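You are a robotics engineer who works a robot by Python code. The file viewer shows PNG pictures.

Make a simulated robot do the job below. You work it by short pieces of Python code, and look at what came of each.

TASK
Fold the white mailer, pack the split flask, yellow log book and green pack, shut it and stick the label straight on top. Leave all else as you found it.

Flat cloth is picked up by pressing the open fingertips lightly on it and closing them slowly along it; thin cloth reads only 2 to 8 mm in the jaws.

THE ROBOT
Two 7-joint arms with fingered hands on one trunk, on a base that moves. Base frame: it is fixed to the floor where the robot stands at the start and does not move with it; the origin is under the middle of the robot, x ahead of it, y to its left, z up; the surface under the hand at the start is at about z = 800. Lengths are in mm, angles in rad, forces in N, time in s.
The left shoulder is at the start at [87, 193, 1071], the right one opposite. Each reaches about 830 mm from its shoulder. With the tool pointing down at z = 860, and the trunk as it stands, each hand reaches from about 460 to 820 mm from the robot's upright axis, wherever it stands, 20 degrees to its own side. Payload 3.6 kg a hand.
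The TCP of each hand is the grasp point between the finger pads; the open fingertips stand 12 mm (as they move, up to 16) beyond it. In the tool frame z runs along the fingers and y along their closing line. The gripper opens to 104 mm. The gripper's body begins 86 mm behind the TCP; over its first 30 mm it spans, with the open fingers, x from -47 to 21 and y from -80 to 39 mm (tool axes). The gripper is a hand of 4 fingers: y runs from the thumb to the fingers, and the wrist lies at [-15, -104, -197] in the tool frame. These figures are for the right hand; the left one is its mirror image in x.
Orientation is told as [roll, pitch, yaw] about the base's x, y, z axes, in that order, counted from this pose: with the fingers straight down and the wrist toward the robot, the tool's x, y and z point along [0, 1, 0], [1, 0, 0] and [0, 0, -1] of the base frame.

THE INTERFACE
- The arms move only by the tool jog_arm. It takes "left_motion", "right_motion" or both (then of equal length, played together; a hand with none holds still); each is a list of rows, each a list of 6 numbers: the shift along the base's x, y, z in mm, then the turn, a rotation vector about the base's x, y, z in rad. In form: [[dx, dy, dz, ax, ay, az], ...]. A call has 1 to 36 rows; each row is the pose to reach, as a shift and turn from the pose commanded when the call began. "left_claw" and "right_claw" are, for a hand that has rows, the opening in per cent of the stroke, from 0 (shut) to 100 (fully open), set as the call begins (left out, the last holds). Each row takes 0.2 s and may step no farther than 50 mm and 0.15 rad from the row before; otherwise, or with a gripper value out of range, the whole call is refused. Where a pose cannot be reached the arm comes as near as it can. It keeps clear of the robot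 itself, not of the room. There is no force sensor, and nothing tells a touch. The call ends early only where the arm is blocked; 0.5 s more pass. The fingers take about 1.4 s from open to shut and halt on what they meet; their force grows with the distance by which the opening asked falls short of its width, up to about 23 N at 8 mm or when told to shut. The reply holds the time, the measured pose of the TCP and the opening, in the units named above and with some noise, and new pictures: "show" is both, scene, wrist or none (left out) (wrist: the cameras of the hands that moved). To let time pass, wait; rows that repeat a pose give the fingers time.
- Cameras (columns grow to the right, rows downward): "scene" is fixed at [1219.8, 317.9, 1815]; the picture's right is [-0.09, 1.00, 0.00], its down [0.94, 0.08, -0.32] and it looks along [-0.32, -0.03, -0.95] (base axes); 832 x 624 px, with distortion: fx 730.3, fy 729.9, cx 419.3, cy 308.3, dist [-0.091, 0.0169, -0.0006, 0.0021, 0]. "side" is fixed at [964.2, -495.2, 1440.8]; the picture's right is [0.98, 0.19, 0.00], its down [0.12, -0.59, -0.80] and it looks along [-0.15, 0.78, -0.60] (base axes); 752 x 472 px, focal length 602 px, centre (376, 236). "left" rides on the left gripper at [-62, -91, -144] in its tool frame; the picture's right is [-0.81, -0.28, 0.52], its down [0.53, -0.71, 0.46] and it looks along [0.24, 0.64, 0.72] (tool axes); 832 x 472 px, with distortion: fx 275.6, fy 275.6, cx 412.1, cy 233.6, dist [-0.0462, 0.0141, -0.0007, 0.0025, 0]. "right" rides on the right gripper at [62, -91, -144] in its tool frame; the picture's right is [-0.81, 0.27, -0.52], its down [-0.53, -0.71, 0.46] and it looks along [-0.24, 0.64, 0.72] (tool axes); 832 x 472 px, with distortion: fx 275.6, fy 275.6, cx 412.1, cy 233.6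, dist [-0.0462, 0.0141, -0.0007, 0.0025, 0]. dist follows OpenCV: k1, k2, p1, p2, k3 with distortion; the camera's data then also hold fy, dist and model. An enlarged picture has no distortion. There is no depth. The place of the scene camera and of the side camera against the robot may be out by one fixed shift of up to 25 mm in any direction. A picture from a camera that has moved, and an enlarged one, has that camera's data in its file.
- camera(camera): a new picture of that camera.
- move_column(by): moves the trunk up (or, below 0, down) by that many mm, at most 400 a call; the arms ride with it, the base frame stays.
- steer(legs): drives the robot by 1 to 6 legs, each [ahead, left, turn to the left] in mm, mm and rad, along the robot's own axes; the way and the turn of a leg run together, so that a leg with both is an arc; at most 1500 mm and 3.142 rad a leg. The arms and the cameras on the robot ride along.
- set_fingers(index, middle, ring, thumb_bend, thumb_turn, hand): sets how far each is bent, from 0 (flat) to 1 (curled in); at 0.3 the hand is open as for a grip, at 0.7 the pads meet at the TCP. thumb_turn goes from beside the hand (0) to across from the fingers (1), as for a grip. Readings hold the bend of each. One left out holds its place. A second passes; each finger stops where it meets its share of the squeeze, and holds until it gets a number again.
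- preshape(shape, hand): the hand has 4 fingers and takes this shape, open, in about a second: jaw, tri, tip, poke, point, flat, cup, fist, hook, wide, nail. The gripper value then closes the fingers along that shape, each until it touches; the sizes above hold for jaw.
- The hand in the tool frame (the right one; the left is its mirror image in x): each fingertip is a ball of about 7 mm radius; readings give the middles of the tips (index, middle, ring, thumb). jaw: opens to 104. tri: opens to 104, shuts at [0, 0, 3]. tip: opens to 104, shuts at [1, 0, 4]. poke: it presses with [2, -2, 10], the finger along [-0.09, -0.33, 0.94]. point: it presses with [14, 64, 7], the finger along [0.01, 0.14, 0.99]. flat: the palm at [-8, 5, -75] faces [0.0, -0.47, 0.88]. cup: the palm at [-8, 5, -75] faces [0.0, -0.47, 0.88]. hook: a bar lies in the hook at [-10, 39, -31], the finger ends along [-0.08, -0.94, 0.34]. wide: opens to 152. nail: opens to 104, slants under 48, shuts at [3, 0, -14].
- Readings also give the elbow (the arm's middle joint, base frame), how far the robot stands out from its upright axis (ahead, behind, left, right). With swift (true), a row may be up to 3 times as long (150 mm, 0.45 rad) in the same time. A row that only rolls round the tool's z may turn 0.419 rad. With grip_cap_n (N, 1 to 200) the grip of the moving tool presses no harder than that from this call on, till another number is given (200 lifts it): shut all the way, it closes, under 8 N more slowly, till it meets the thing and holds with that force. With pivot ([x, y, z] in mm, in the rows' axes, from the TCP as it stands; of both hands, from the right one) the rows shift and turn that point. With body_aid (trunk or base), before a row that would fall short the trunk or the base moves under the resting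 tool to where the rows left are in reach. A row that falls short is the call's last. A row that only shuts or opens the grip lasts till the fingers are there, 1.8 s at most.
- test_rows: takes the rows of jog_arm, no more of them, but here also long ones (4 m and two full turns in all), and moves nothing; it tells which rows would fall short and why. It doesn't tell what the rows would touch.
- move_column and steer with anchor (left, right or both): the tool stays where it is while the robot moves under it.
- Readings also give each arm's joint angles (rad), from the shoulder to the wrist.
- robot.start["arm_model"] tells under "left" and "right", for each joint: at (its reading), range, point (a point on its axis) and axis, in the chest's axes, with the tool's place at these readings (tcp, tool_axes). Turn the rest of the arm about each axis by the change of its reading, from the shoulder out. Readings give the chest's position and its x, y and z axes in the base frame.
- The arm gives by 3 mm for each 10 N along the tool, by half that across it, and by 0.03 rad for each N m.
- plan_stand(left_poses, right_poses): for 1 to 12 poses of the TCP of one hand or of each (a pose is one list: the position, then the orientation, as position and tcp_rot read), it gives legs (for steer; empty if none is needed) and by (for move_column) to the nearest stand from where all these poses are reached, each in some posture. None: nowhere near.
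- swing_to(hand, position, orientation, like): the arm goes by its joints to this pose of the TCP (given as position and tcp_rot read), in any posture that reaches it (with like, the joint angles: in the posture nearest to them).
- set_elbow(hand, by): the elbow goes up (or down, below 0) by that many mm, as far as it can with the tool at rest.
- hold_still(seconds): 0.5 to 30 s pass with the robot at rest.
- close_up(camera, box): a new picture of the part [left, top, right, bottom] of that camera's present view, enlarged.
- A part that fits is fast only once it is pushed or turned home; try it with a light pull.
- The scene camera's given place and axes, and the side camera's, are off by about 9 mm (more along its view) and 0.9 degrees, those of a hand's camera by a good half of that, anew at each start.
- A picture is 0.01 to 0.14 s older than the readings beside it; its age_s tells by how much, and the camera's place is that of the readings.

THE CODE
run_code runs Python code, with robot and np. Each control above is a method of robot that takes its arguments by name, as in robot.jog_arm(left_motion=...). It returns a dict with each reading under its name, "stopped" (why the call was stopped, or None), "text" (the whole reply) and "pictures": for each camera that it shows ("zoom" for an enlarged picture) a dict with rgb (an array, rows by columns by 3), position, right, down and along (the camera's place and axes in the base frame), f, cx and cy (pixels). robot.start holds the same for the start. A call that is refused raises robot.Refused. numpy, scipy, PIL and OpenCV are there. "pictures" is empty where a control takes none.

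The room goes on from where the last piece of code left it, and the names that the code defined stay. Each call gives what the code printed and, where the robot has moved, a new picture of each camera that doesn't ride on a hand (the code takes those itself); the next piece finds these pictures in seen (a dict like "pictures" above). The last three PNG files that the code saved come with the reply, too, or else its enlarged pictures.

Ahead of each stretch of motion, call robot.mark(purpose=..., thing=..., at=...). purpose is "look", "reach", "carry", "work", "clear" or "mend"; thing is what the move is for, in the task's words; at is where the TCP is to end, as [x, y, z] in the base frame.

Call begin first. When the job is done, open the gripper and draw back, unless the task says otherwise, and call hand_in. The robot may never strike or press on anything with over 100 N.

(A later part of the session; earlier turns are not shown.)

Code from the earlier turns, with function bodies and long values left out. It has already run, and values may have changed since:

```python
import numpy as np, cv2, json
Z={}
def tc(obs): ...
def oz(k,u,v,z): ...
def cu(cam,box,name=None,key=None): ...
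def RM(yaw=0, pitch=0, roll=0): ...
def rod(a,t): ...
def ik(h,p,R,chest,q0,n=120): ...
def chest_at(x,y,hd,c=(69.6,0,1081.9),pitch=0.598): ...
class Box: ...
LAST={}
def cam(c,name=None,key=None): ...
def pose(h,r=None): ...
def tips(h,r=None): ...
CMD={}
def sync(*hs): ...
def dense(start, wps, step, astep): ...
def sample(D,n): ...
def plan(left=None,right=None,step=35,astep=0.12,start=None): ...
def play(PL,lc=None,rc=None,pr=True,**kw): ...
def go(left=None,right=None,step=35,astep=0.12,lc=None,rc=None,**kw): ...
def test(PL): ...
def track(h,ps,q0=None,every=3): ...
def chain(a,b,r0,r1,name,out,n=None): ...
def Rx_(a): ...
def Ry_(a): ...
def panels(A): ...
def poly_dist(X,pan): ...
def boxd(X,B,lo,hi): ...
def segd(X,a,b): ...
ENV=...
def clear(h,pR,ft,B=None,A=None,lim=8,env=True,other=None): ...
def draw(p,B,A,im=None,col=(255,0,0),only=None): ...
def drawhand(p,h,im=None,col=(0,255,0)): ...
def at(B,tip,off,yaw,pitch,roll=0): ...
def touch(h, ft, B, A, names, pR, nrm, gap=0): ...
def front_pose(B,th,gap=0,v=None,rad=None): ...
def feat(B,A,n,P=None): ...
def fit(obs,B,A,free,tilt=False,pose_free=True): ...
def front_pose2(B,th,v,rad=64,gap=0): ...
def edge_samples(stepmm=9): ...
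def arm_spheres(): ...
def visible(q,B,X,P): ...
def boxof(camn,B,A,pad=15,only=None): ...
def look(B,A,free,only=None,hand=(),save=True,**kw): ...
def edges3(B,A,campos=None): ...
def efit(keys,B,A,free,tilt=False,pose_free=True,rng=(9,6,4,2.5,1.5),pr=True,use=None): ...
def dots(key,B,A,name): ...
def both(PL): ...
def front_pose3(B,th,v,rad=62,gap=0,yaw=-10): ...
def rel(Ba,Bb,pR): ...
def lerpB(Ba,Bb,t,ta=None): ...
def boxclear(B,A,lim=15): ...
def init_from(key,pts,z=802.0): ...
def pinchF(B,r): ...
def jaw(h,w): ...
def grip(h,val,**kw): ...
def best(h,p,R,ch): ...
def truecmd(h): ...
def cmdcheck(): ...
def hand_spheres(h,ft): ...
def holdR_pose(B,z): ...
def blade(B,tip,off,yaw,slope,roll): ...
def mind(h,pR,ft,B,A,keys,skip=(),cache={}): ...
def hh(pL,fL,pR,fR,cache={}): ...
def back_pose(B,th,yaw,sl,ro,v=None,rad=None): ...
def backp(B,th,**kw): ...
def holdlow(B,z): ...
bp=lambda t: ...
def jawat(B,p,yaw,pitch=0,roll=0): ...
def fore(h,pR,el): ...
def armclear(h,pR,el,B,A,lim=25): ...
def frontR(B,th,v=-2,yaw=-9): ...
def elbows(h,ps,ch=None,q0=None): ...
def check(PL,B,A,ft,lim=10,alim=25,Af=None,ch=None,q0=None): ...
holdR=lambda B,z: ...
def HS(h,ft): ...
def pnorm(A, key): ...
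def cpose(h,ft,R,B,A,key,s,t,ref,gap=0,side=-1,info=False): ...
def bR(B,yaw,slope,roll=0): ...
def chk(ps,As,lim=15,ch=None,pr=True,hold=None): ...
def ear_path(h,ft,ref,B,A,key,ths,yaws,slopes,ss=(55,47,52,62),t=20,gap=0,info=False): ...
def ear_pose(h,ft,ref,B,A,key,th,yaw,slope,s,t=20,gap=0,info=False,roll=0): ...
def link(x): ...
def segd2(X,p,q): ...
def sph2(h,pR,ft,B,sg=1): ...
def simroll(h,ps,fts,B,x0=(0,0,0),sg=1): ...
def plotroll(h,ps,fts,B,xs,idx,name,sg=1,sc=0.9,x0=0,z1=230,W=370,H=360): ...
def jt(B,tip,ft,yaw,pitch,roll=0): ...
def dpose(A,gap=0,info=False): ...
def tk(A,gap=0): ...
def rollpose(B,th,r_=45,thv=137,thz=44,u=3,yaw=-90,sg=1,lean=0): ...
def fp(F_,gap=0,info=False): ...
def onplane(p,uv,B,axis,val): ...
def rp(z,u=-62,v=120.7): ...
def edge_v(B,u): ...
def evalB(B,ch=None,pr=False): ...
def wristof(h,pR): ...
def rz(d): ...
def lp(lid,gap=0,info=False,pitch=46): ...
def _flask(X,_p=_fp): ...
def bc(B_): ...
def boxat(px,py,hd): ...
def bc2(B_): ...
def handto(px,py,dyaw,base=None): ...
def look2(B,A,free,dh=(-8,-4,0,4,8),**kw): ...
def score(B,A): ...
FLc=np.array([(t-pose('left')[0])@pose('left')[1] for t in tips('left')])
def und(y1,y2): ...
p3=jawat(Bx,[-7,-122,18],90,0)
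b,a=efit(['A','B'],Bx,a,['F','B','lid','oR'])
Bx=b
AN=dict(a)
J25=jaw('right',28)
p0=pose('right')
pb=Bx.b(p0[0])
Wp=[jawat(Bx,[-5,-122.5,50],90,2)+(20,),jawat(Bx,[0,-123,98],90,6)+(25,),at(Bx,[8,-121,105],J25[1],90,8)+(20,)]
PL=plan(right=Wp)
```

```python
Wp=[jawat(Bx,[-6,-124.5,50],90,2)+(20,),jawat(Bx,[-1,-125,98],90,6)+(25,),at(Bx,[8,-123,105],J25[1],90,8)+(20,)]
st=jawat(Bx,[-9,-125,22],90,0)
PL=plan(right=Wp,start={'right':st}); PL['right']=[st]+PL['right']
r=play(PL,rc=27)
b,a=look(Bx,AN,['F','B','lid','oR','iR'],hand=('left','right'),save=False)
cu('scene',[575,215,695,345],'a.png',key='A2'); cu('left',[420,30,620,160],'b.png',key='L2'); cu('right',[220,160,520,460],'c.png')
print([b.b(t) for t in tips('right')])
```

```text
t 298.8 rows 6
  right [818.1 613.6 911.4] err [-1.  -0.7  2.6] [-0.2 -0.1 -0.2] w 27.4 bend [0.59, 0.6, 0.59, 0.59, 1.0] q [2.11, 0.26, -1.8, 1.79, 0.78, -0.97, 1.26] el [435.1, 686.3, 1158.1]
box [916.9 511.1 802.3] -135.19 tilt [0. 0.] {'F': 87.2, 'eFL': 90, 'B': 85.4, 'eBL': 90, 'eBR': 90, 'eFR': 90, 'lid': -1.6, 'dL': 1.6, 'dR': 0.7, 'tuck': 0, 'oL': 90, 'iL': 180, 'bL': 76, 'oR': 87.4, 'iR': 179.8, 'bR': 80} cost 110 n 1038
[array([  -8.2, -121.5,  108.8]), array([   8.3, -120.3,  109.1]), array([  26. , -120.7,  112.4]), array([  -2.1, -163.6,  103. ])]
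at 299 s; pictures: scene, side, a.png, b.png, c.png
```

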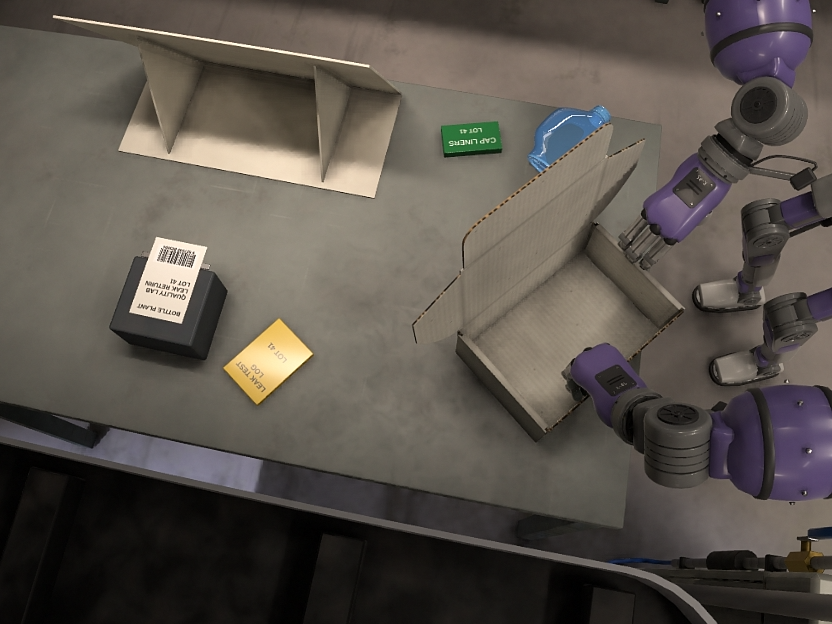

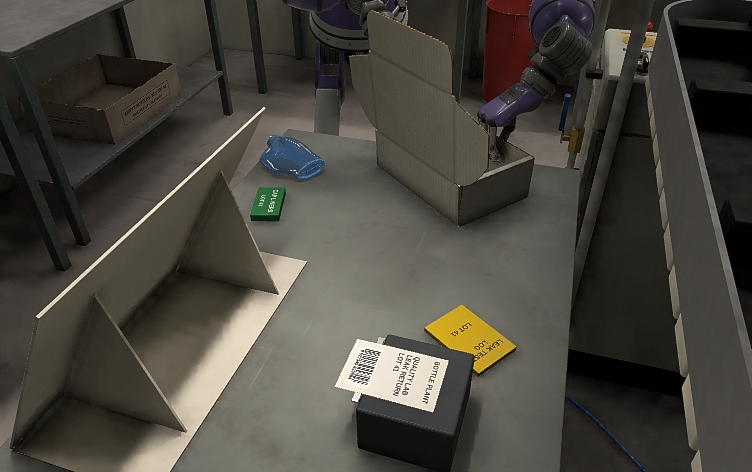

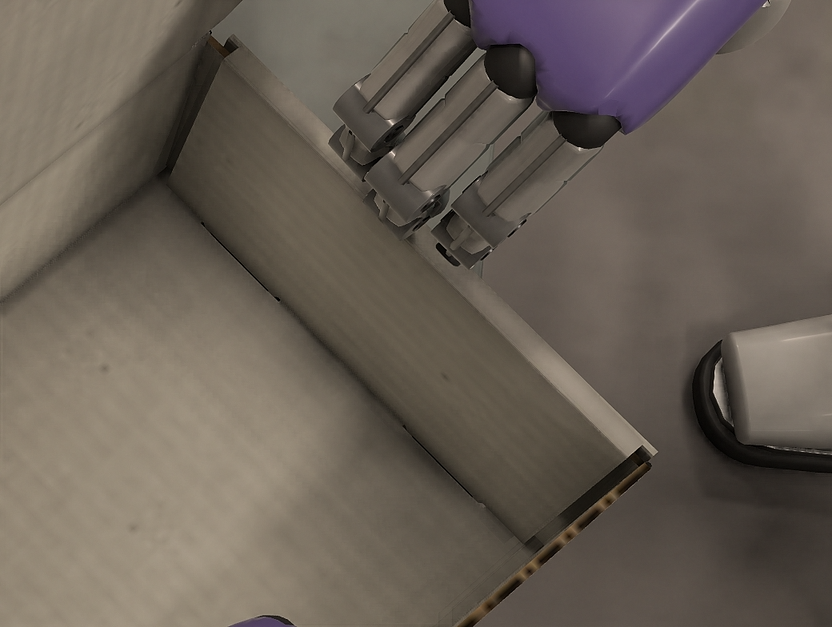

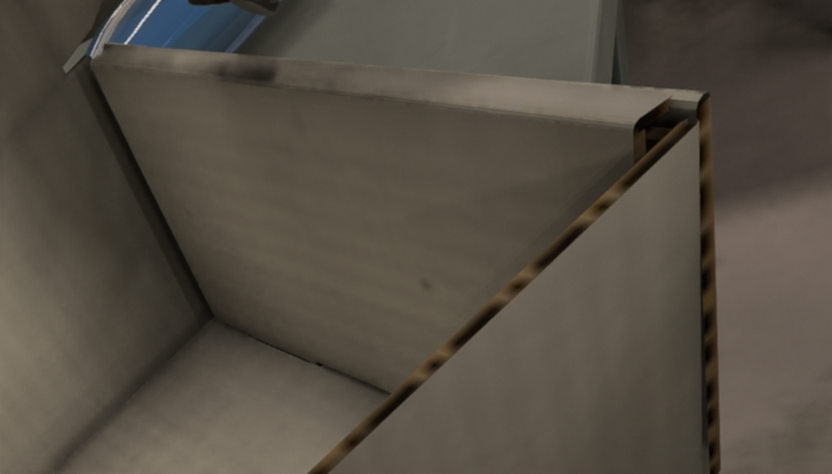

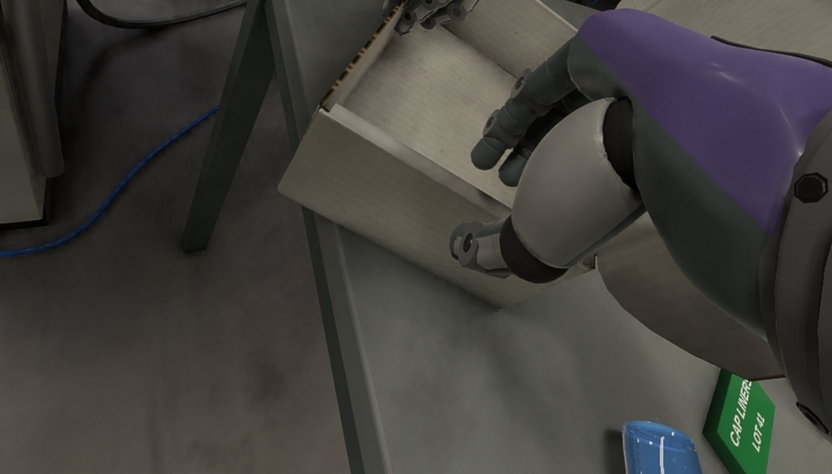

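```python
Bx=b; AN=dict(a)
Jn=np.array(LAST['right_fingertips'])
pd=at(Bx,[10,-124.5,97],Jn[1],90,8); pp=at(Bx,[10,-124.5,85.5],Jn[1],90,8)
robot.mark(purpose='work',thing='white mailer: press top of the right side wall',at=pp[0].tolist())
r=go(right=[pd+(12,),pp+(4,)])
print([Bx.b(t) for t in tips('right')])
cu('scene',[575,215,695,345],'a.png',key='A2'); cu('left',[420,30,620,160],'b.png',key='L2')
```

```text
t 300.3 rows 4
  right [813.8 614.6 893.4] err [ 0.  -0.8  5.5] [-0.5 -0.5 -0.2] w 29.1 bend [0.6, 0.59, 0.59, 0.59, 1.0] q [2.08, 0.27, -1.83, 1.8, 0.72, -0.95, 1.29] el [430.6, 689.1, 1148.7]
[array([  -5.7, -125.7,   90.2]), array([  10.6, -124. ,   91.3]), array([  28.3, -124.5,   94.6]), array([   0.3, -167.3,   84.8])]
at 300 s; pictures: scene, side, a.png, b.png
```

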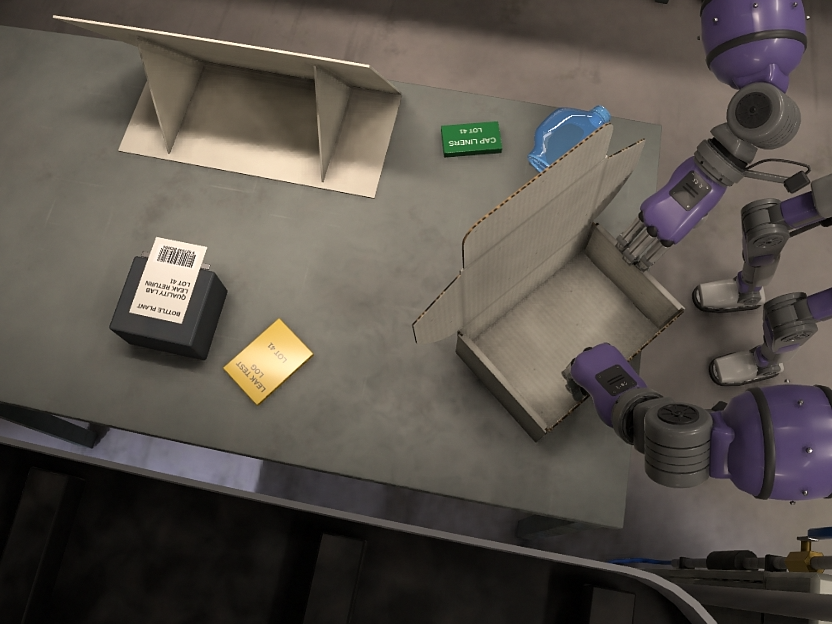

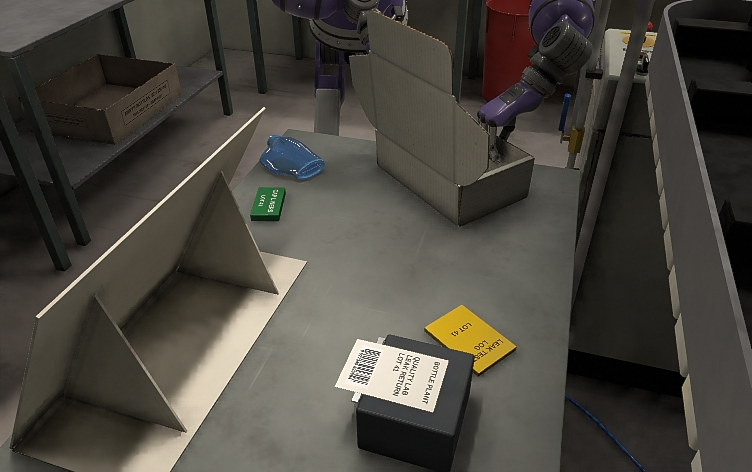

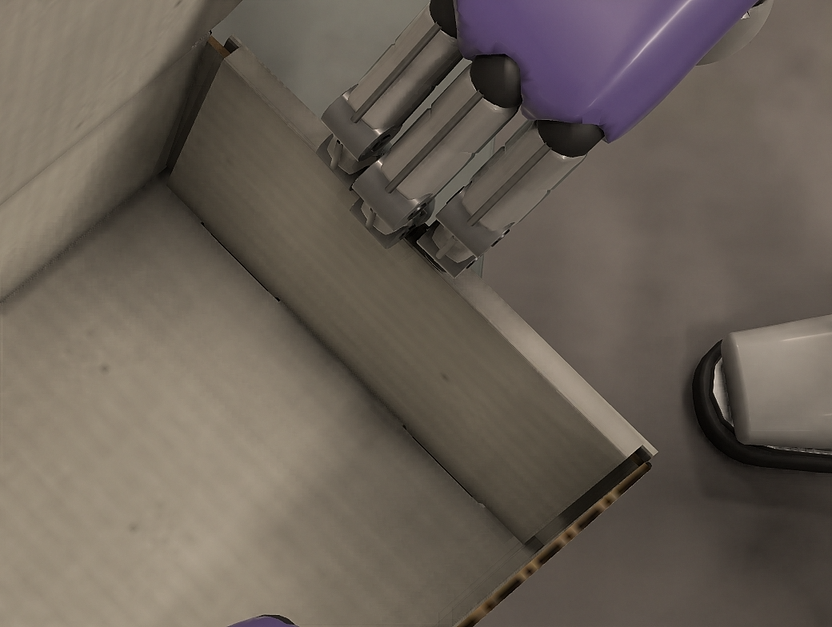

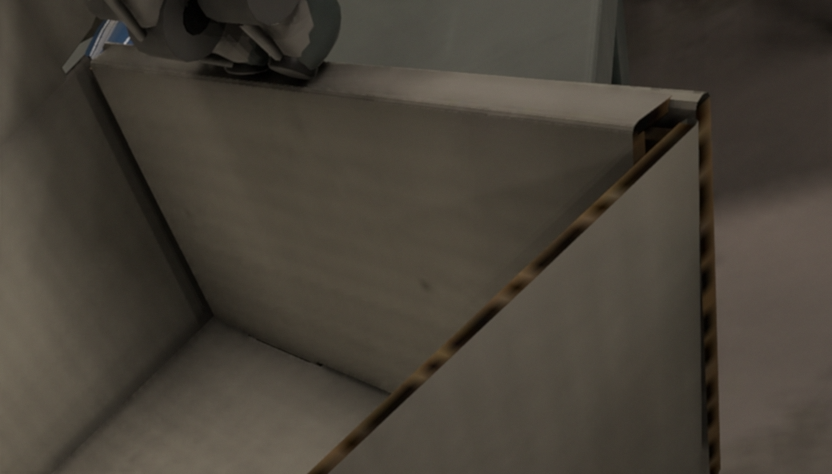

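```python
cu('scene',[515,90,625,180],'a.png',key='FA'); cu('side',[245,125,340,190],'b.png',key='FB'); cam('right','c.png',key='right')
```

```text
at 300 s; pictures: a.png, b.png, c.png
```

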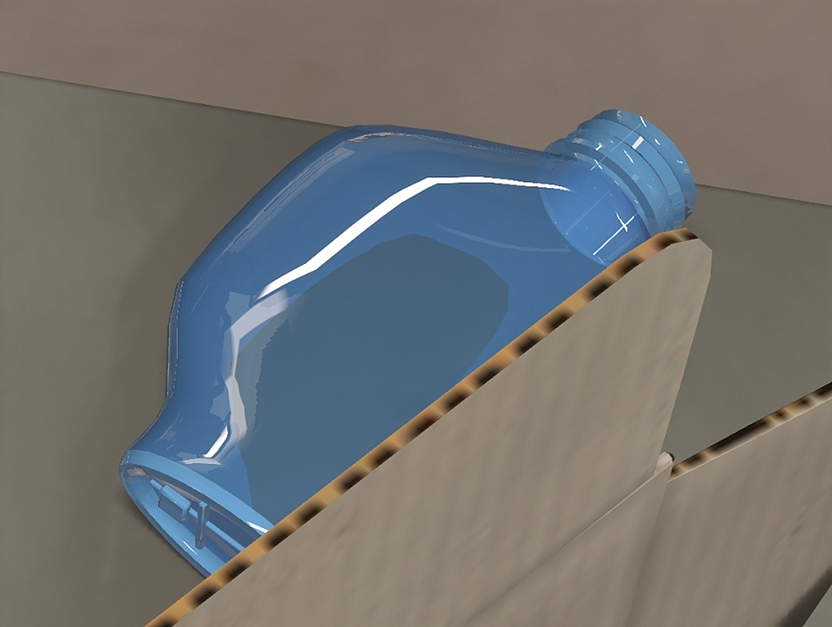

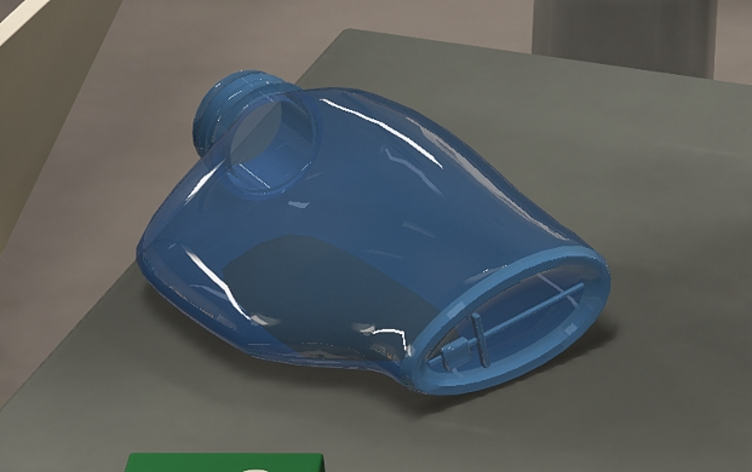

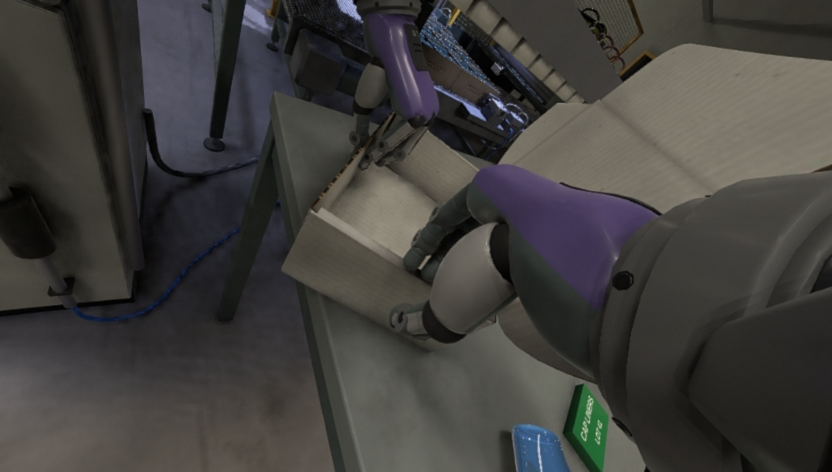

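```python
for nm,u1,u2 in(('base R',(122,462),(415,378)),('neck end',(652,163),(238,113)),('shoulder R',(352,133),(138,258)),('neck root',(597,207),(273,143))):
    print(nm,tc([('FA',)+u1,('FB',)+u2]))
print(oz('FB',608,272,818),oz('FB',415,378,818),oz('FA',122,462,818),oz('FA',652,163,819),oz('FA',352,128,818),oz('FA',178,285,818),oz('FA',165,405,818))
```

```text
base R (array([632.7, 452.7, 813.1]), [0.9965574616385607, 0.9965574616387249])
neck end (array([547.1, 569.8, 820. ]), [0.8006463849492053, 0.8006463849492624])
shoulder R (array([538.9, 503. , 810.2]), [0.001564214230644857, 0.0015642142306209602])
neck root (array([560.5, 557.4, 819.1]), [0.32600267437668473, 0.32600267437662767])
[672.1 506.2 818. ] [636.6 444.3 818. ] [634.5 452.2 818. ] [547.4 569.9 819. ] [543.  501.6 818. ] [587.8 463.2 818. ] [619.1 461.3 818. ]
at 300 s; pictures: none, as the robot has not moved
```

```python
AO=dict(AN); AO.update(oR=88,iR=180,bR=85)
def edge_dist(x,y):
    X=np.array([[x,y,780.]]); return float(ENV['table'](X)[0])
def armd(h,pR,P,B,A,keys=None):
    el=P[3]; X,r=fore(h,pR,el); U=P[1]+np.linspace(0,1,6)[:,None]*(el-P[1]); X=np.vstack([X,U]); r=np.r_[r,[62]*6]; o={}
    Xb=(X-B.o)@B.R
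    for k,pan in panels(A).items(): o[k]=(poly_dist(Xb,pan)-r).min()
    for k,f in ENV.items(): o[k]=(f(X)-r).min()
    return o
def near(o,lim): return {k:int(v) for k,v in o.items() if v<lim}
Bt=Box(885,490,-8,802.3)
pbook=(np.array([983.4,103.4,809.])+rz(-41)@np.array([0,-8,0]),RM(-41,0,0))
qL0=np.array([1.3,0.4,-1.0,1.5,0.6,-1.0,0.])
for x,y in((200,350),(215,420),(225,500),(235,560)):
  for hd in(-40,-50,-60,-70):
    ch=chest_at(x,y,hd,(54.5,0,1166),0.507)
    q,e,an,P=ik('left',pbook[0],pbook[1],ch,qL0)
    d=np.linalg.norm(wristof('left',pbook)-P[1])
    print(x,y,hd,'edge %.0f'%edge_dist(x,y),'d %.0f err %.0f'%(d,e),np.round(q,1),P[3].round(),near(armd('left',pbook,P,Bt,AO),90))
```

```text
200 350 -40 edge 311 d 616 err 16 [ 1.7  0.3 -1.   0.3  1.1 -0.8 -0.1] [ 644.  303. 1081.] {'dR': 86, 'guide': 9}
200 350 -50 edge 311 d 589 err 0 [ 1.5  0.6 -0.6  0.6  0.9 -0.9 -0. ] [ 674.  343. 1039.] {'dR': 76, 'guide': 46}
200 350 -60 edge 311 d 568 err 0 [ 1.3  0.9 -0.6  0.9  1.  -0.9  0.1] [ 690.  364. 1032.] {'dR': 71, 'guide': 69}
200 350 -70 edge 311 d 553 err 0 [ 1.   1.2 -0.5  1.   1.2 -0.8  0.2] [ 702.  373. 1058.] {'dR': 68, 'guide': 76}
215 420 -40 edge 303 d 638 err 43 [ 1.7  0.2 -1.1  0.3  1.1 -0.7  0.1] [ 636.  339. 1079.] {'dR': 83, 'guide': 28}
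215 420 -50 edge 303 d 609 err 7 [ 1.8  0.3 -0.9  0.1  1.1 -0.7 -0.2] [ 669.  336. 1073.] {'dR': 78, 'guide': 40}
215 420 -60 edge 303 d 584 err 0 [ 1.5  0.7 -0.6  0.7  0.8 -0.9  0.1] [ 694.  368. 1035.] {'dR': 70, 'guide': 74}
215 420 -70 edge 303 d 566 err 0 [ 1.2  1.  -0.5  0.9  1.  -0.9  0.2] [ 709.  383. 1038.] {'dR': 64, 'guide': 87}
225 500 -40 edge 302 d 677 err 87 [ 1.7  0.1 -1.3  0.3  1.  -0.7  0.3] [ 622.  393. 1071.] {'dR': 79, 'guide': 47}
225 500 -50 edge 302 d 646 err 50 [ 1.7  0.3 -1.1  0.3  1.  -0.7  0.2] [ 645.  366. 1079.] {'dR': 78, 'guide': 47}
225 500 -60 edge 302 d 618 err 18 [ 1.8  0.4 -0.9  0.1  1.  -0.7 -0. ] [ 678.  368. 1068.] {'dR': 73, 'guide': 63}
225 500 -70 edge 302 d 596 err 0 [ 1.5  0.8 -0.6  0.5  0.8 -0.8  0.1] [ 694.  366. 1050.] {'dR': 71, 'guide': 71}
235 560 -40 edge 298 d 709 err 120 [ 1.8  0.1 -1.4  0.3  1.  -0.7  0.4] [ 614.  438. 1066.] {'dR': 75, 'guide': 62}
235 560 -50 edge 298 d 677 err 83 [ 1.7  0.2 -1.2  0.3  0.9 -0.7  0.3] [ 635.  407. 1074.] {'dR': 75, 'guide': 57}
235 560 -60 edge 298 d 647 err 48 [ 1.8  0.3 -1.   0.   1.  -0.7  0.1] [ 664.  394. 1072.] {'dR': 72, 'guide': 66}
235 560 -70 edge 298 d 623 err 22 [ 1.7  0.6 -0.8  0.3  0.9 -0.8  0.2] [ 669.  357. 1083.] {'dR': 76, 'guide': 53}
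at 300 s; pictures: none, as the robot has not moved
```

```python
from scipy.optimize import minimize
def simfold(h,ps,fts,B,A0,keys,K,pans,th0=None,sub=1,slope=None):
    x=np.array([A0[k] for k in keys],float); th0=np.zeros(len(keys)) if th0 is None else np.array(th0,float); K=np.array(K,float); out=[]
    slope=np.array(slope if slope is not None else [0.58 if k in('lid','tuck') else 0.5 for k in keys])
    for pR,ft in zip(ps,fts):
        C,r_,N=hand_spheres(h,ft); Xb=(pR[0]+C@pR[1].T-B.o)@B.R
        def dist(x):
            A=dict(A0); A.update(dict(zip(keys,x))); P=panels(A); return np.array([poly_dist(Xb,P[k])-r_ for k in pans])
        d0=dist(x); act=d0<14; xp=x.copy()
        E=lambda x:(K*(0.5*(x-th0)**2+15*np.sqrt((x-xp)**2+0.3))).sum()/1000
        cons=({'type':'ineq','fun':lambda x:dist(x)[act]},) if act.any() else ()
        s=minimize(E,x,method='SLSQP',bounds=[(v-14,min(v+14,178)) for v in x],constraints=cons,options={'maxiter':40,'ftol':1e-5}); x=s.x
        th0=np.maximum(th0,slope*x-15); d=dist(x); j=np.dstack(np.unravel_index(np.argsort(d,axis=None)[:2],d.shape))[0]
        out.append((x.copy(),[(pans[a_],N[b_],round(float(d[a_,b_]),1)) for a_,b_ in j]))
    return out
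def lidframe(A):
    o,d,e,_=panels(A)['lid']; return o,d,pnorm(A,'lid')
o_,d_,n_=lidframe(AN); print(o_,d_,n_)
def flappose(h,B,A,w,fwd,lat,t,gam,tilt=0,ref=3):
    # thumb tip at: fwd in front of the lid plane, lat inward of the flap's hinge, t up the lid; gam: tool z turned from inward toward the front
    sg=-1 if h=='right' else 1; o,d,n=lidframe(A); inn=np.array([0,-sg,0.]); Jx=jaw(h,w)
    g=np.radians(gam); z=inn*np.cos(g)+n*np.sin(g); y=-n*np.cos(g)+inn*np.sin(g)
    ax=np.cross(z,-d); 
    R=np.c_[np.cross(y,z),y,z]
    if tilt: R=rod(n,np.radians(tilt)*np.sign(np.dot(np.cross(n,inn),-d)))@R
    p=o+d*t+np.array([0,sg*114,0.])+inn*lat+n*fwd
    R=B.R@R; return (B.w(*p)-R@Jx[ref],R),Jx
seqD=[(-32,-75,45,70),(-12,-60,45,70),(15,-56,45,70),(40,-42,45,70),(54,-20,45,70),(56,5,44,70),(48,28,40,70),(38,42,32,56),(25,50,22,38),(12,52,10,12)]
WD=[flappose('right',Bx,AN,w,f_,l_,84,g_,tilt=15) for f_,l_,g_,w in seqD]
for (p,Jx),s_ in zip(WD,seqD):
    X=np.array([Bx.b(p[0]+p[1]@j) for j in Jx]); print(s_,'thumb',X[3].round(),'mid',X[1].round(),'wrist',Bx.b(wristof('right',p)).round(),'behind lid',(-(X[:3]-o_)@n_).round())
def densify(WD,n=4):
    ps=[];fts=[]
    for (p0,J0),(p1,J1) in zip(WD[:-1],WD[1:]):
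        q=sample(dense(p0,[p1],10,0.1),n); ps+=q; fts+=[J0+(J1-J0)*(i+1)/n for i in range(n)]
    return ps,fts
ps,fts=densify(WD,5)
xs=simfold('right',ps,fts,Bx,AN,['lid','dR'],[230,150],['lid','dR','tuck'],th0=[5,0])
for i in range(0,len(xs),2): print(i,xs[i][0].round(),xs[i][1])
```

```text
[87.6  0.  80.7] [0.1 0.  1. ] [-1.   0.   0.1]
(-32, -75, 45, 70) thumb [ 129. -189.  161.] mid [ 184. -133.  128.] wrist [ 230. -371.  183.] behind lid [91. 91. 95.]
(-12, -60, 45, 70) thumb [ 109. -174.  163.] mid [ 164. -118.  130.] wrist [ 210. -356.  185.] behind lid [71. 71. 75.]
(15, -56, 45, 70) thumb [  82. -170.  166.] mid [ 137. -114.  133.] wrist [ 183. -352.  188.] behind lid [44. 44. 48.]
(40, -42, 45, 70) thumb [  57. -156.  169.] mid [ 113. -100.  136.] wrist [ 158. -338.  191.] behind lid [19. 19. 23.]
(54, -20, 45, 70) thumb [  43. -134.  170.] mid [ 99. -78. 137.] wrist [ 144. -316.  192.] behind lid [5. 5. 9.]
(56, 5, 44, 70) thumb [  41. -109.  170.] mid [ 98. -54. 138.] wrist [ 139. -293.  193.] behind lid [4. 4. 8.]
(48, 28, 40, 70) thumb [ 49. -86. 169.] mid [110. -35. 138.] wrist [ 134. -276.  196.] behind lid [16. 16. 20.]
(38, 42, 32, 56) thumb [ 59. -72. 168.] mid [116. -37. 141.] wrist [ 111. -274.  202.] behind lid [22. 21. 24.]
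(25, 50, 22, 38) thumb [ 72. -64. 167.] mid [118. -46. 146.] wrist [  80. -275.  207.] behind lid [24. 23. 26.]
(12, 52, 10, 12) thumb [ 85. -62. 166.] mid [110. -59. 150.] wrist [  36. -271.  212.] behind lid [14. 14. 16.]
0 [-1.  1.] [('dR', 'thumb_tip', 20.2), ('dR', 'thumb3', 25.5)]
2 [-1.  1.] [('dR', 'thumb_tip', 12.8), ('dR', 'thumb3', 17.8)]
4 [-0.  1.] [('dR', 'thumb_tip', 5.3), ('dR', 'thumb3', 10.3)]
6 [3. 1.] [('dR', 'thumb_tip', -0.0), ('dR', 'thumb3', 5.2)]
8 [8. 4.] [('dR', 'thumb_tip', -0.0), ('dR', 'thumb3', 5.7)]
10 [13.  7.] [('dR', 'thumb_tip', 0.0), ('dR', 'thumb3', 6.3)]
12 [19. 10.] [('dR', 'thumb_tip', 0.0), ('dR', 'thumb3', 6.6)]
14 [24. 11.] [('dR', 'thumb_tip', 0.0), ('dR', 'thumb3', 6.8)]
16 [28. 12.] [('dR', 'thumb_tip', 0.0), ('dR', 'thumb3', 6.9)]
18 [32. 12.] [('dR', 'thumb_tip', 0.0), ('dR', 'thumb3', 6.9)]
20 [35. 12.] [('dR', 'thumb_tip', -0.0), ('lid', 'thumb_tip', 6.2)]
22 [36. 12.] [('dR', 'thumb_tip', -0.0), ('lid', 'thumb_tip', 0.1)]
24 [37. 11.] [('lid', 'thumb_tip', 0.0), ('dR', 'thumb_tip', 1.3)]
26 [36. 10.] [('lid', 'thumb_tip', -0.0), ('lid', 'thumb3', 5.0)]
28 [34.  9.] [('lid', 'thumb_tip', 0.0), ('lid', 'thumb3', 4.9)]
30 [33.  8.] [('lid', 'thumb_tip', 0.0), ('lid', 'thumb3', 4.5)]
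32 [31.  7.] [('lid', 'thumb_tip', -0.0), ('lid', 'thumb3', 3.8)]
34 [28.  7.] [('lid', 'thumb_tip', -0.0), ('lid', 'thumb3', 3.1)]
36 [26.  6.] [('lid', 'thumb_tip', 0.0), ('lid', 'thumb3', 2.1)]
38 [23.  6.] [('lid', 'thumb_tip', 0.0), ('lid', 'thumb3', 1.1)]
40 [20.  5.] [('lid', 'thumb2', 0.0), ('lid', 'thumb3', 1.0)]
42 [21. 10.] [('dR', 'flange', 0.0), ('lid', 'thumb2', 2.5)]
44 [22. 16.] [('dR', 'flange', 0.0), ('lid', 'thumb2', 7.0)]
at 300 s; pictures: none, as the robot has not moved
```

```python
def runD(seqD,tilt=18,pr=2,th0=(5,0)):
    WD=[flappose('right',Bx,AN,w,f_,l_,t_,g_,tilt=tilt) for f_,l_,t_,g_,w in seqD]
    ps,fts=densify(WD,4)
    xs=simfold('right',ps,fts,Bx,AN,['lid','dR'],[230,150],['lid','dR','tuck'],th0=th0)
    for i in range(pr-1,len(xs),pr):
        A_=dict(AN,lid=xs[i][0][0],dR=xs[i][0][1]); P=panels(A_); o,d,e,_=P['dR']; Xt=Bx.b(ps[i][0]+ps[i][1]@fts[i][3])
        cl=[s for s in clear('right',ps[i],fts[i],Bx,A_,lim=10,other=(pose('left'),FLc)).split('; ') if not s.startswith(('dR','lid'))]
        print(i,xs[i][0].round(),xs[i][1],'s,t',round((Xt-o)@d),round((Xt-o)@e),cl)
    return WD
seqD=[(-25,-42,38,45,70),(-9,-40,37,45,70),(12,-39,37,45,70),(30,-32,39,45,70),(44,-18,46,45,70),(49,3,54,42,70),(44,24,58,38,66),(35,37,58,30,52),(24,44,58,20,34),(12,46,58,8,10)]
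WD=runD(seqD)
```

```text
1 [-1.  1.] [('dR', 'thumb_tip', 8.8), ('dR', 'thumb3', 13.8)] s,t 41 37 []
3 [-1.  1.] [('dR', 'thumb_tip', 1.0), ('dR', 'thumb3', 6.0)] s,t 40 37 []
5 [5. 9.] [('dR', 'thumb_tip', 0.0), ('dR', 'thumb3', 6.3)] s,t 39 37 []
7 [11. 18.] [('dR', 'thumb_tip', 0.0), ('dR', 'thumb3', 7.5)] s,t 38 39 []
9 [19. 25.] [('dR', 'thumb_tip', 0.0), ('dR', 'thumb3', 8.2)] s,t 35 43 []
11 [28. 28.] [('dR', 'thumb_tip', 0.0), ('dR', 'thumb3', 8.5)] s,t 32 49 []
13 [36. 29.] [('dR', 'thumb_tip', 0.0), ('dR', 'thumb3', 8.5)] s,t 24 56 []
15 [42. 29.] [('dR', 'thumb_tip', 0.0), ('lid', 'thumb_tip', 8.0)] s,t 16 64 []
17 [47. 21.] [('dR', 'thumb_tip', -0.0), ('lid', 'thumb_tip', 0.4)] s,t 5 68 []
19 [48. 14.] [('lid', 'thumb_tip', 0.0), ('dR', 'thumb_tip', 0.5)] s,t -5 72 []
21 [45. 12.] [('lid', 'thumb_tip', -0.0), ('lid', 'thumb3', 4.8)] s,t -15 72 []
23 [43. 11.] [('lid', 'thumb_tip', 0.0), ('lid', 'thumb3', 4.6)] s,t -25 72 []
25 [40. 10.] [('lid', 'thumb_tip', 0.0), ('lid', 'thumb3', 3.9)] s,t -32 70 []
27 [37.  9.] [('lid', 'thumb_tip', 0.0), ('lid', 'thumb3', 3.1)] s,t -38 67 []
29 [34.  8.] [('lid', 'thumb_tip', 0.0), ('lid', 'thumb3', 2.0)] s,t -42 64 []
31 [29.  8.] [('lid', 'thumb_tip', -0.0), ('lid', 'thumb3', 0.7)] s,t -45 62 []
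33 [27.  7.] [('dR', 'flange', 0.0), ('lid', 'thumb2', 0.6)] s,t -47 59 []
35 [28. 16.] [('dR', 'flange', 0.0), ('lid', 'thumb2', 3.9)] s,t -49 56 []
at 300 s; pictures: none, as the robot has not moved
```

```python
def robpose(p,yaw,pitch=0,roll=0,st=None):
    x,y,hd=st or LAST['robot x, y, heading']; hd=np.degrees(hd) if st is None else hd
    return (np.array([x,y,0.])+rz(hd)@np.array(p,float),RM(hd+yaw,pitch,roll))
pL=pose('left'); pb_=Bx.b(pL[0]); print(pb_); pb_=np.array([pb_[0],pb_[1],0])
Bt=Box(885,490,-10,802.3)
def turnpath(Ba,Bb,lag0,lag1,z,n=12,tl=0.2):
    W=[]
    for t in np.linspace(0,1,n+1)[1:]:
        B=lerpB(Ba,Bb,t); lag=lag0+(lag1-lag0)*min(1,t/tl); p=B.w(*pb_); p[2]=z
        W.append((p,RM(B.hd+lag,1,0)))
    return W
WL=turnpath(Bx,Bt,-14,12,851)
Rrest=robpose([460,-200,1160],10,25)
WRr=[at(Bx,[10,-130,125],Jn[1],90,8),robpose([480,20,1030],25,15),Rrest]
PL=plan(left=WL,step=22,astep=0.12); print(len(PL['left'])); test(PL)
EL=elbows('left',WL)
for t,w,e in zip(np.linspace(0,1,13)[1:],WL,EL):
    B=lerpB(Bx,Bt,t); print(round(B.hd),w[0].round(),e[0].round(),np.round(e[1],2),round(e[2]),armclear('left',w,e[0],B,AN,60),boxclear(B,AN,40))
PR=plan(right=WRr,step=40); test(PR); check(PR,Bx,AN,{'left':FLc,'right':Jn},lim=25);
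```

```text
[-78.6  27.1  46.6]
23
left hand would fall short: row 16, 17, 18, 19, 20, 21, 22, 23 (row 16: the arm would meet the other arm; short by 6.0 mm and 0.07 rad; the last pose is in reach with the trunk moved by -50.0 mm; with body_aid the robot looks for a place from which the rows are in reach)
left fingertips at the last pose, as now bent (base frame): [[816.0, 524.0, 847.0], [812.0, 543.0, 847.0], [809.0, 558.0, 853.0], [802.0, 529.0, 847.0]]
-125 [981. 559. 851.] [1079.  911. 1129.] [ 2.   0.9 -1.8  1.3  2.  -0.7 -0.7] 0 ARM pipes 57 
-114 [969. 568. 851.] [1089.  926. 1152.] [ 2.1  1.  -2.   1.6  1.5 -0.5  0.2] 0 ARM pipes 52 
-104 [954. 576. 851.] [1089.  926. 1152.] [ 2.1  1.  -2.   1.7  1.  -0.7  0.8] 0 ARM pipes 52 
-93 [938. 581. 851.] [1083.  917. 1151.] [ 2.1  1.  -2.   1.8  0.8 -0.8  1.2] 0 ARM pipes 54 
-83 [921. 584. 851.] [1073.  899. 1149.] [ 2.1  0.9 -1.9  1.9  0.8 -1.   1.4] 0  
-73 [903. 584. 851.] [1056.  876. 1147.] [ 2.1  0.8 -1.9  1.9  0.8 -1.2  1.7] 0  
-62 [886. 581. 851.] [1034.  851. 1146.] [ 2.1  0.7 -1.9  1.8  0.8 -1.4  1.9] 0  
-52 [868. 576. 851.] [1008.  826. 1144.] [ 2.1  0.6 -1.9  1.8  0.9 -1.5  2. ] 0  
-41 [852. 568. 851.] [ 978.  805. 1142.] [ 2.1  0.5 -1.9  1.6  1.  -1.6  2.1] 0  
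-31 [837. 557. 851.] [ 945.  787. 1140.] [ 2.1  0.4 -1.9  1.5  1.1 -1.7  2.3] 0  
-20 [823. 545. 851.] [ 910.  773. 1136.] [ 2.   0.2 -1.9  1.3  1.1 -1.7  2.4] 0  
-10 [812. 530. 851.] [ 871.  763. 1130.] [ 2.   0.1 -1.9  1.1  1.2 -1.8  2.4] 0  
every row is in reach
right fingertips at the last pose, as now bent (base frame): [[507.0, 601.0, 1165.0], [492.0, 594.0, 1166.0], [475.0, 589.0, 1170.0], [488.0, 635.0, 1148.0]]
3 R dR:ring3 19
at 300 s; pictures: scene, side
```

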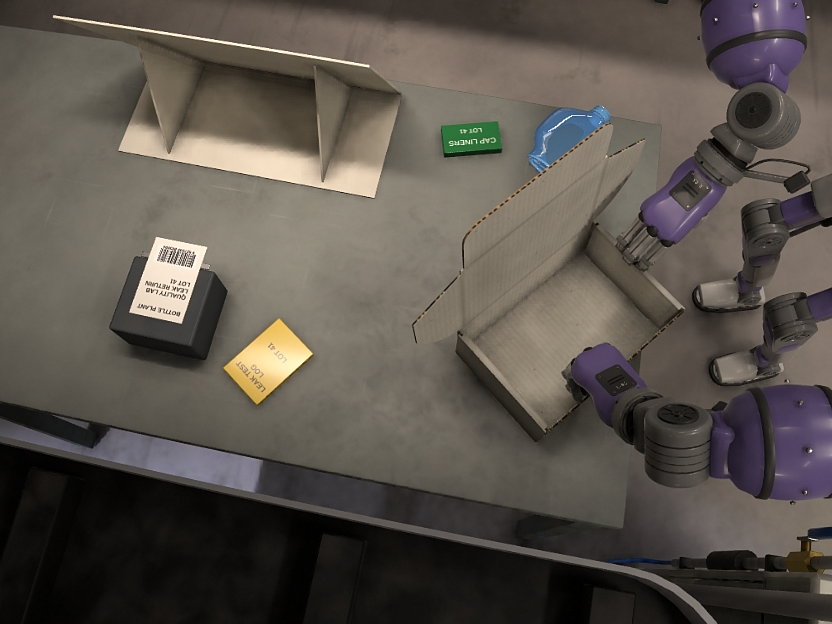

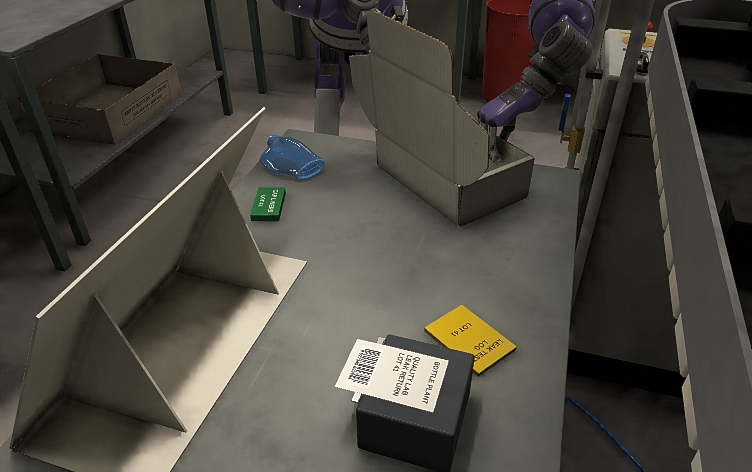

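```python
WRr=[at(Bx,[0,-135,125],Jn[1],90,8)+(25,),robpose([470,30,1020],25,15),Rrest]
PLl=plan(left=WL[:6],step=22,astep=0.11)['left']
up=(np.r_[CMD['left'][0][:2],851.],CMD['left'][1])
PLl=[CMD['left'],up]+PLl
PRr=sample(dense(CMD['right'],WRr,40,0.12),len(PLl))
PL={'left':PLl,'right':PRr}; print(len(PLl)); test(PL)
for i in range(len(PLl)):
    t=max(0,(i-1))/(len(PLl)-2)*0.5; B=lerpB(Bx,Bt,t); s_=clear('right',PRr[i],Jn,B,AN,lim=30,other=(PLl[i],FLc))
    if s_: print(i,s_)
```

```text
17
every row is in reach
left fingertips at the last pose, as now bent (base frame): [[899.0, 578.0, 847.0], [914.0, 590.0, 847.0], [926.0, 599.0, 853.0], [897.0, 592.0, 847.0]]
right fingertips at the last pose, as now bent (base frame): [[507.0, 601.0, 1165.0], [492.0, 594.0, 1166.0], [475.0, 589.0, 1170.0], [488.0, 635.0, 1148.0]]
0 eFR:index_tip 22; eBR:ring_tip 20; oR:index_tip 11; bR:middle_tip 11; iR:middle_tip 11
1 oR:index_tip 28; bR:middle_tip 28; iR:middle_tip 28
at 300 s; pictures: scene, side
```

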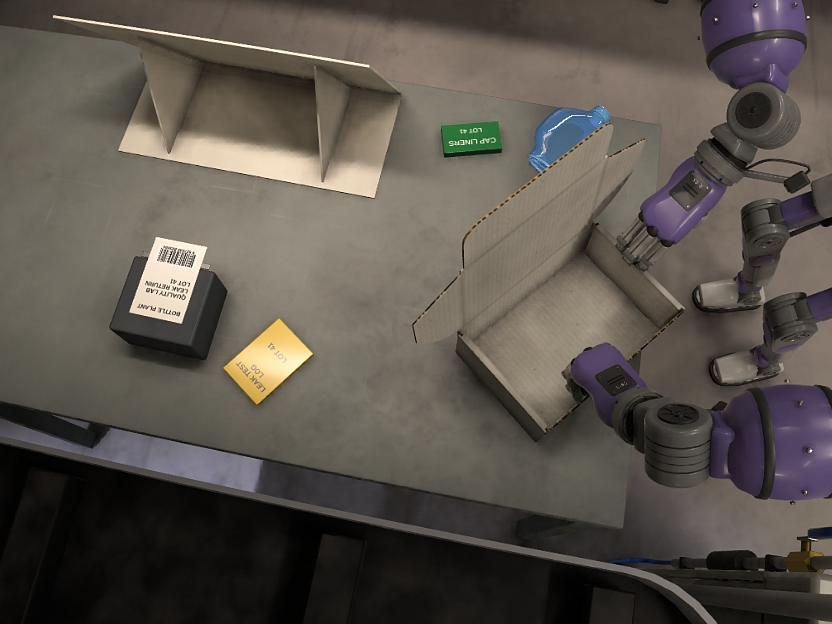

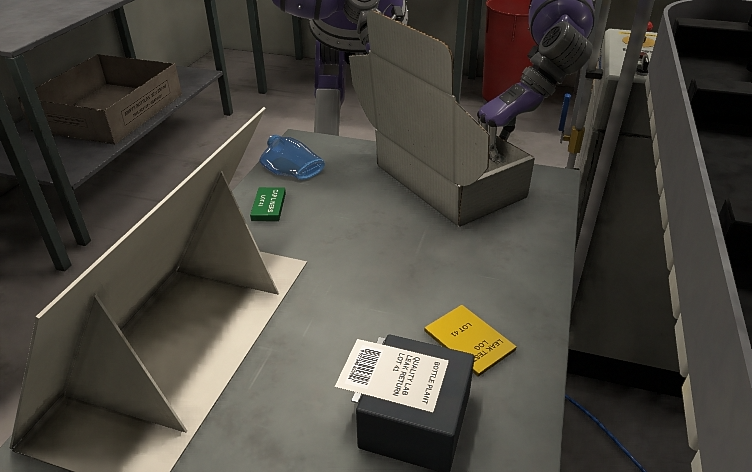

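```python
robot.mark(purpose='carry',thing='white mailer: turn it onto the bench for packing',at=WL[-1][0].tolist())
r=play(PL)
b,a=look2(lerpB(Bx,Bt,0.5),AN,['F','B','lid'],dh=(-15,-12,-9,-6,-3,0,3,6,9,12,15))
print(b.b(pose('left')[0]))
```

```text
t 304.2 rows 17
  left [903.5 583.6 853. ] err [ 0.2 -0.1  2. ] [-0.   0.1 -0. ] w 0.1 bend [0.7, 0.71, 0.72, 0.69, 1.0] q [2.01, 0.84, -1.83, 1.89, 0.73, -1.25, 1.62] el [1064.0, 879.9, 1131.6]
  right [ 492.6  617.6 1159.7] err [-1.2  0.5 -0.3] [0.1 0.1 0.2] w 29.2 bend [0.59, 0.59, 0.59, 0.59, 1.0] q [2.63, 1.34, -1.54, 2.44, 1.19, -1.23, 1.05] el [155.5, 862.1, 1205.8]
box [926.5 502.8 802.3] -55.61 tilt [0. 0.] {'F': 85.1, 'eFL': 90, 'B': 84.6, 'eBL': 90, 'eBR': 90, 'eFR': 90, 'lid': -0.8, 'dL': 1.6, 'dR': 0.7, 'tuck': 0, 'oL': 90, 'iL': 180, 'bL': 76, 'oR': 87.4, 'iR': 179.8, 'bR': 80} cost 51 n 529
[-79.7  26.6  50.7]
at 304 s; pictures: scene, side, a.png, b.png
```

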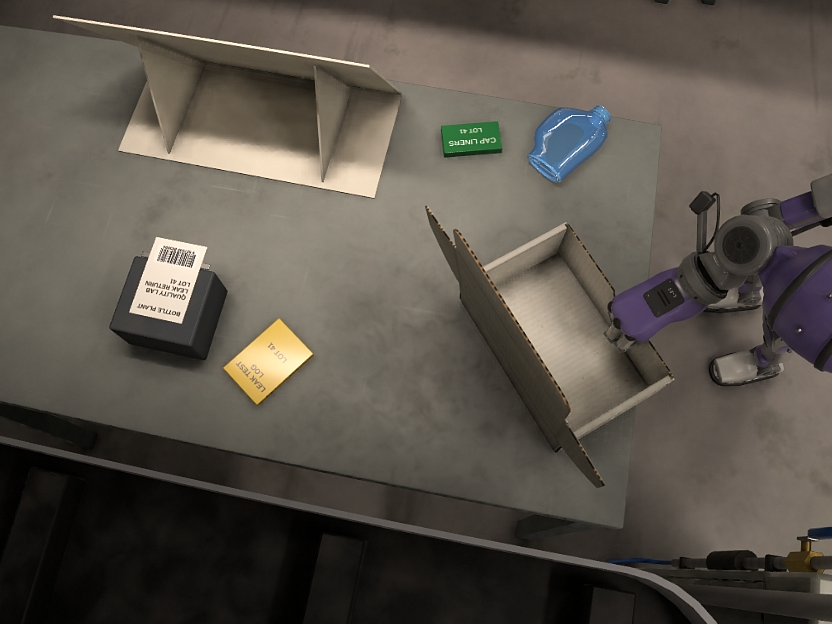

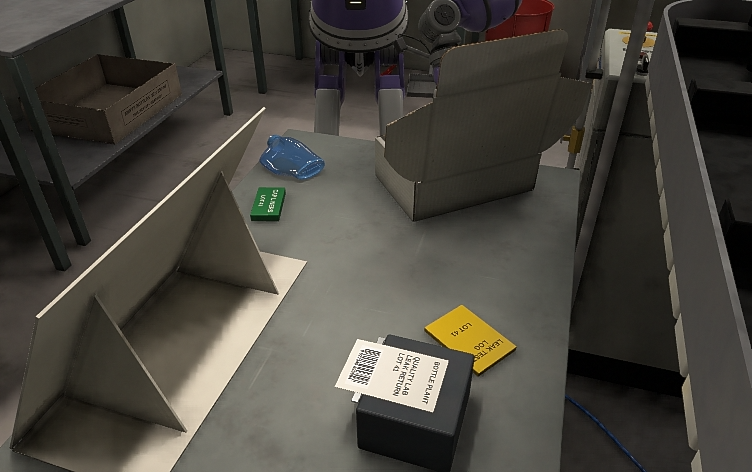

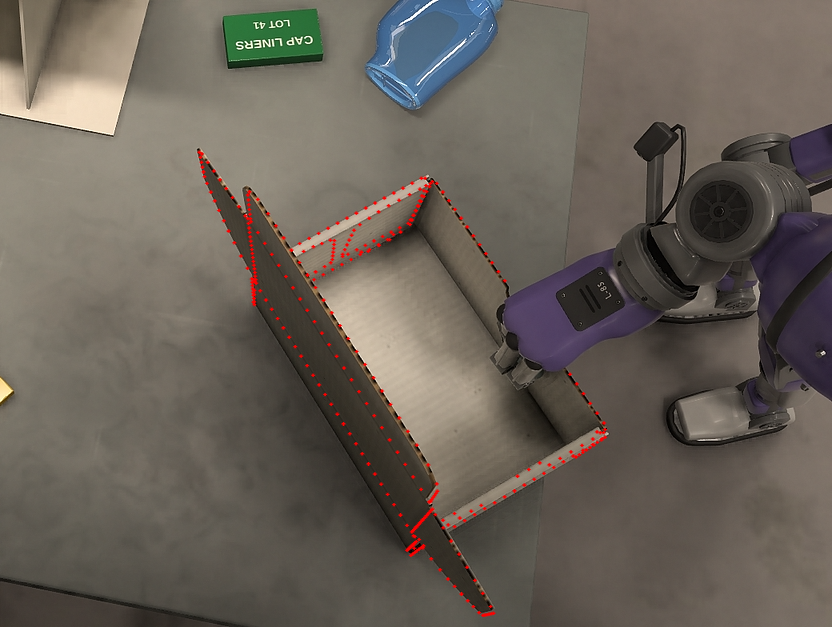

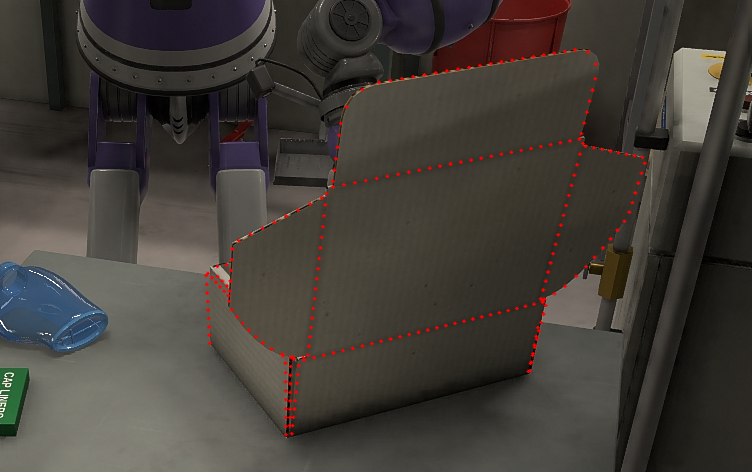

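```python
Bx=b; AN=dict(a); pb_=np.r_[Bx.b(pose('left')[0])[:2],0]
W=[]
for t in np.linspace(0,1,7)[1:]:
    B=lerpB(Bx,Bt,t); p=B.w(*pb_); p[2]=852; W.append((p,RM(B.hd-5,1,0)))
PL=plan(left=W,step=18,astep=0.10); rr=test(PL)
if 'every row' in rr['text']:
    r=play(PL)
    b,a=look2(Bt,AN,['F','B','lid'],dh=(-9,-6,-3,0,3,6,9))
    print(b.b(pose('left')[0]))
```

```text
every row is in reach
left fingertips at the last pose, as now bent (base frame): [[812.0, 524.0, 848.0], [815.0, 542.0, 848.0], [818.0, 556.0, 853.0], [802.0, 533.0, 849.0]]
t 306.3 rows 8
  left [810.2 527.  852.7] err [-0.9 -3.1  0.7] [ 0.4 -0.1  0.1] w 0.1 bend [0.7, 0.71, 0.72, 0.69, 1.0] q [1.92, 0.23, -1.69, 1.26, 0.93, -1.77, 2.18] el [910.8, 775.0, 1104.5]
box [883.  487.4 802.3] -9.82 tilt [0. 0.] {'F': 85.9, 'eFL': 90, 'B': 84.6, 'eBL': 90, 'eBR': 90, 'eFR': 90, 'lid': -1.2, 'dL': 1.6, 'dR': 0.7, 'tuck': 0, 'oL': 90, 'iL': 180, 'bL': 76, 'oR': 87.4, 'iR': 179.8, 'bR': 80} cost 74 n 605
[-78.5  26.6  50.4]
at 306 s; pictures: scene, side, a.png, b.png
```

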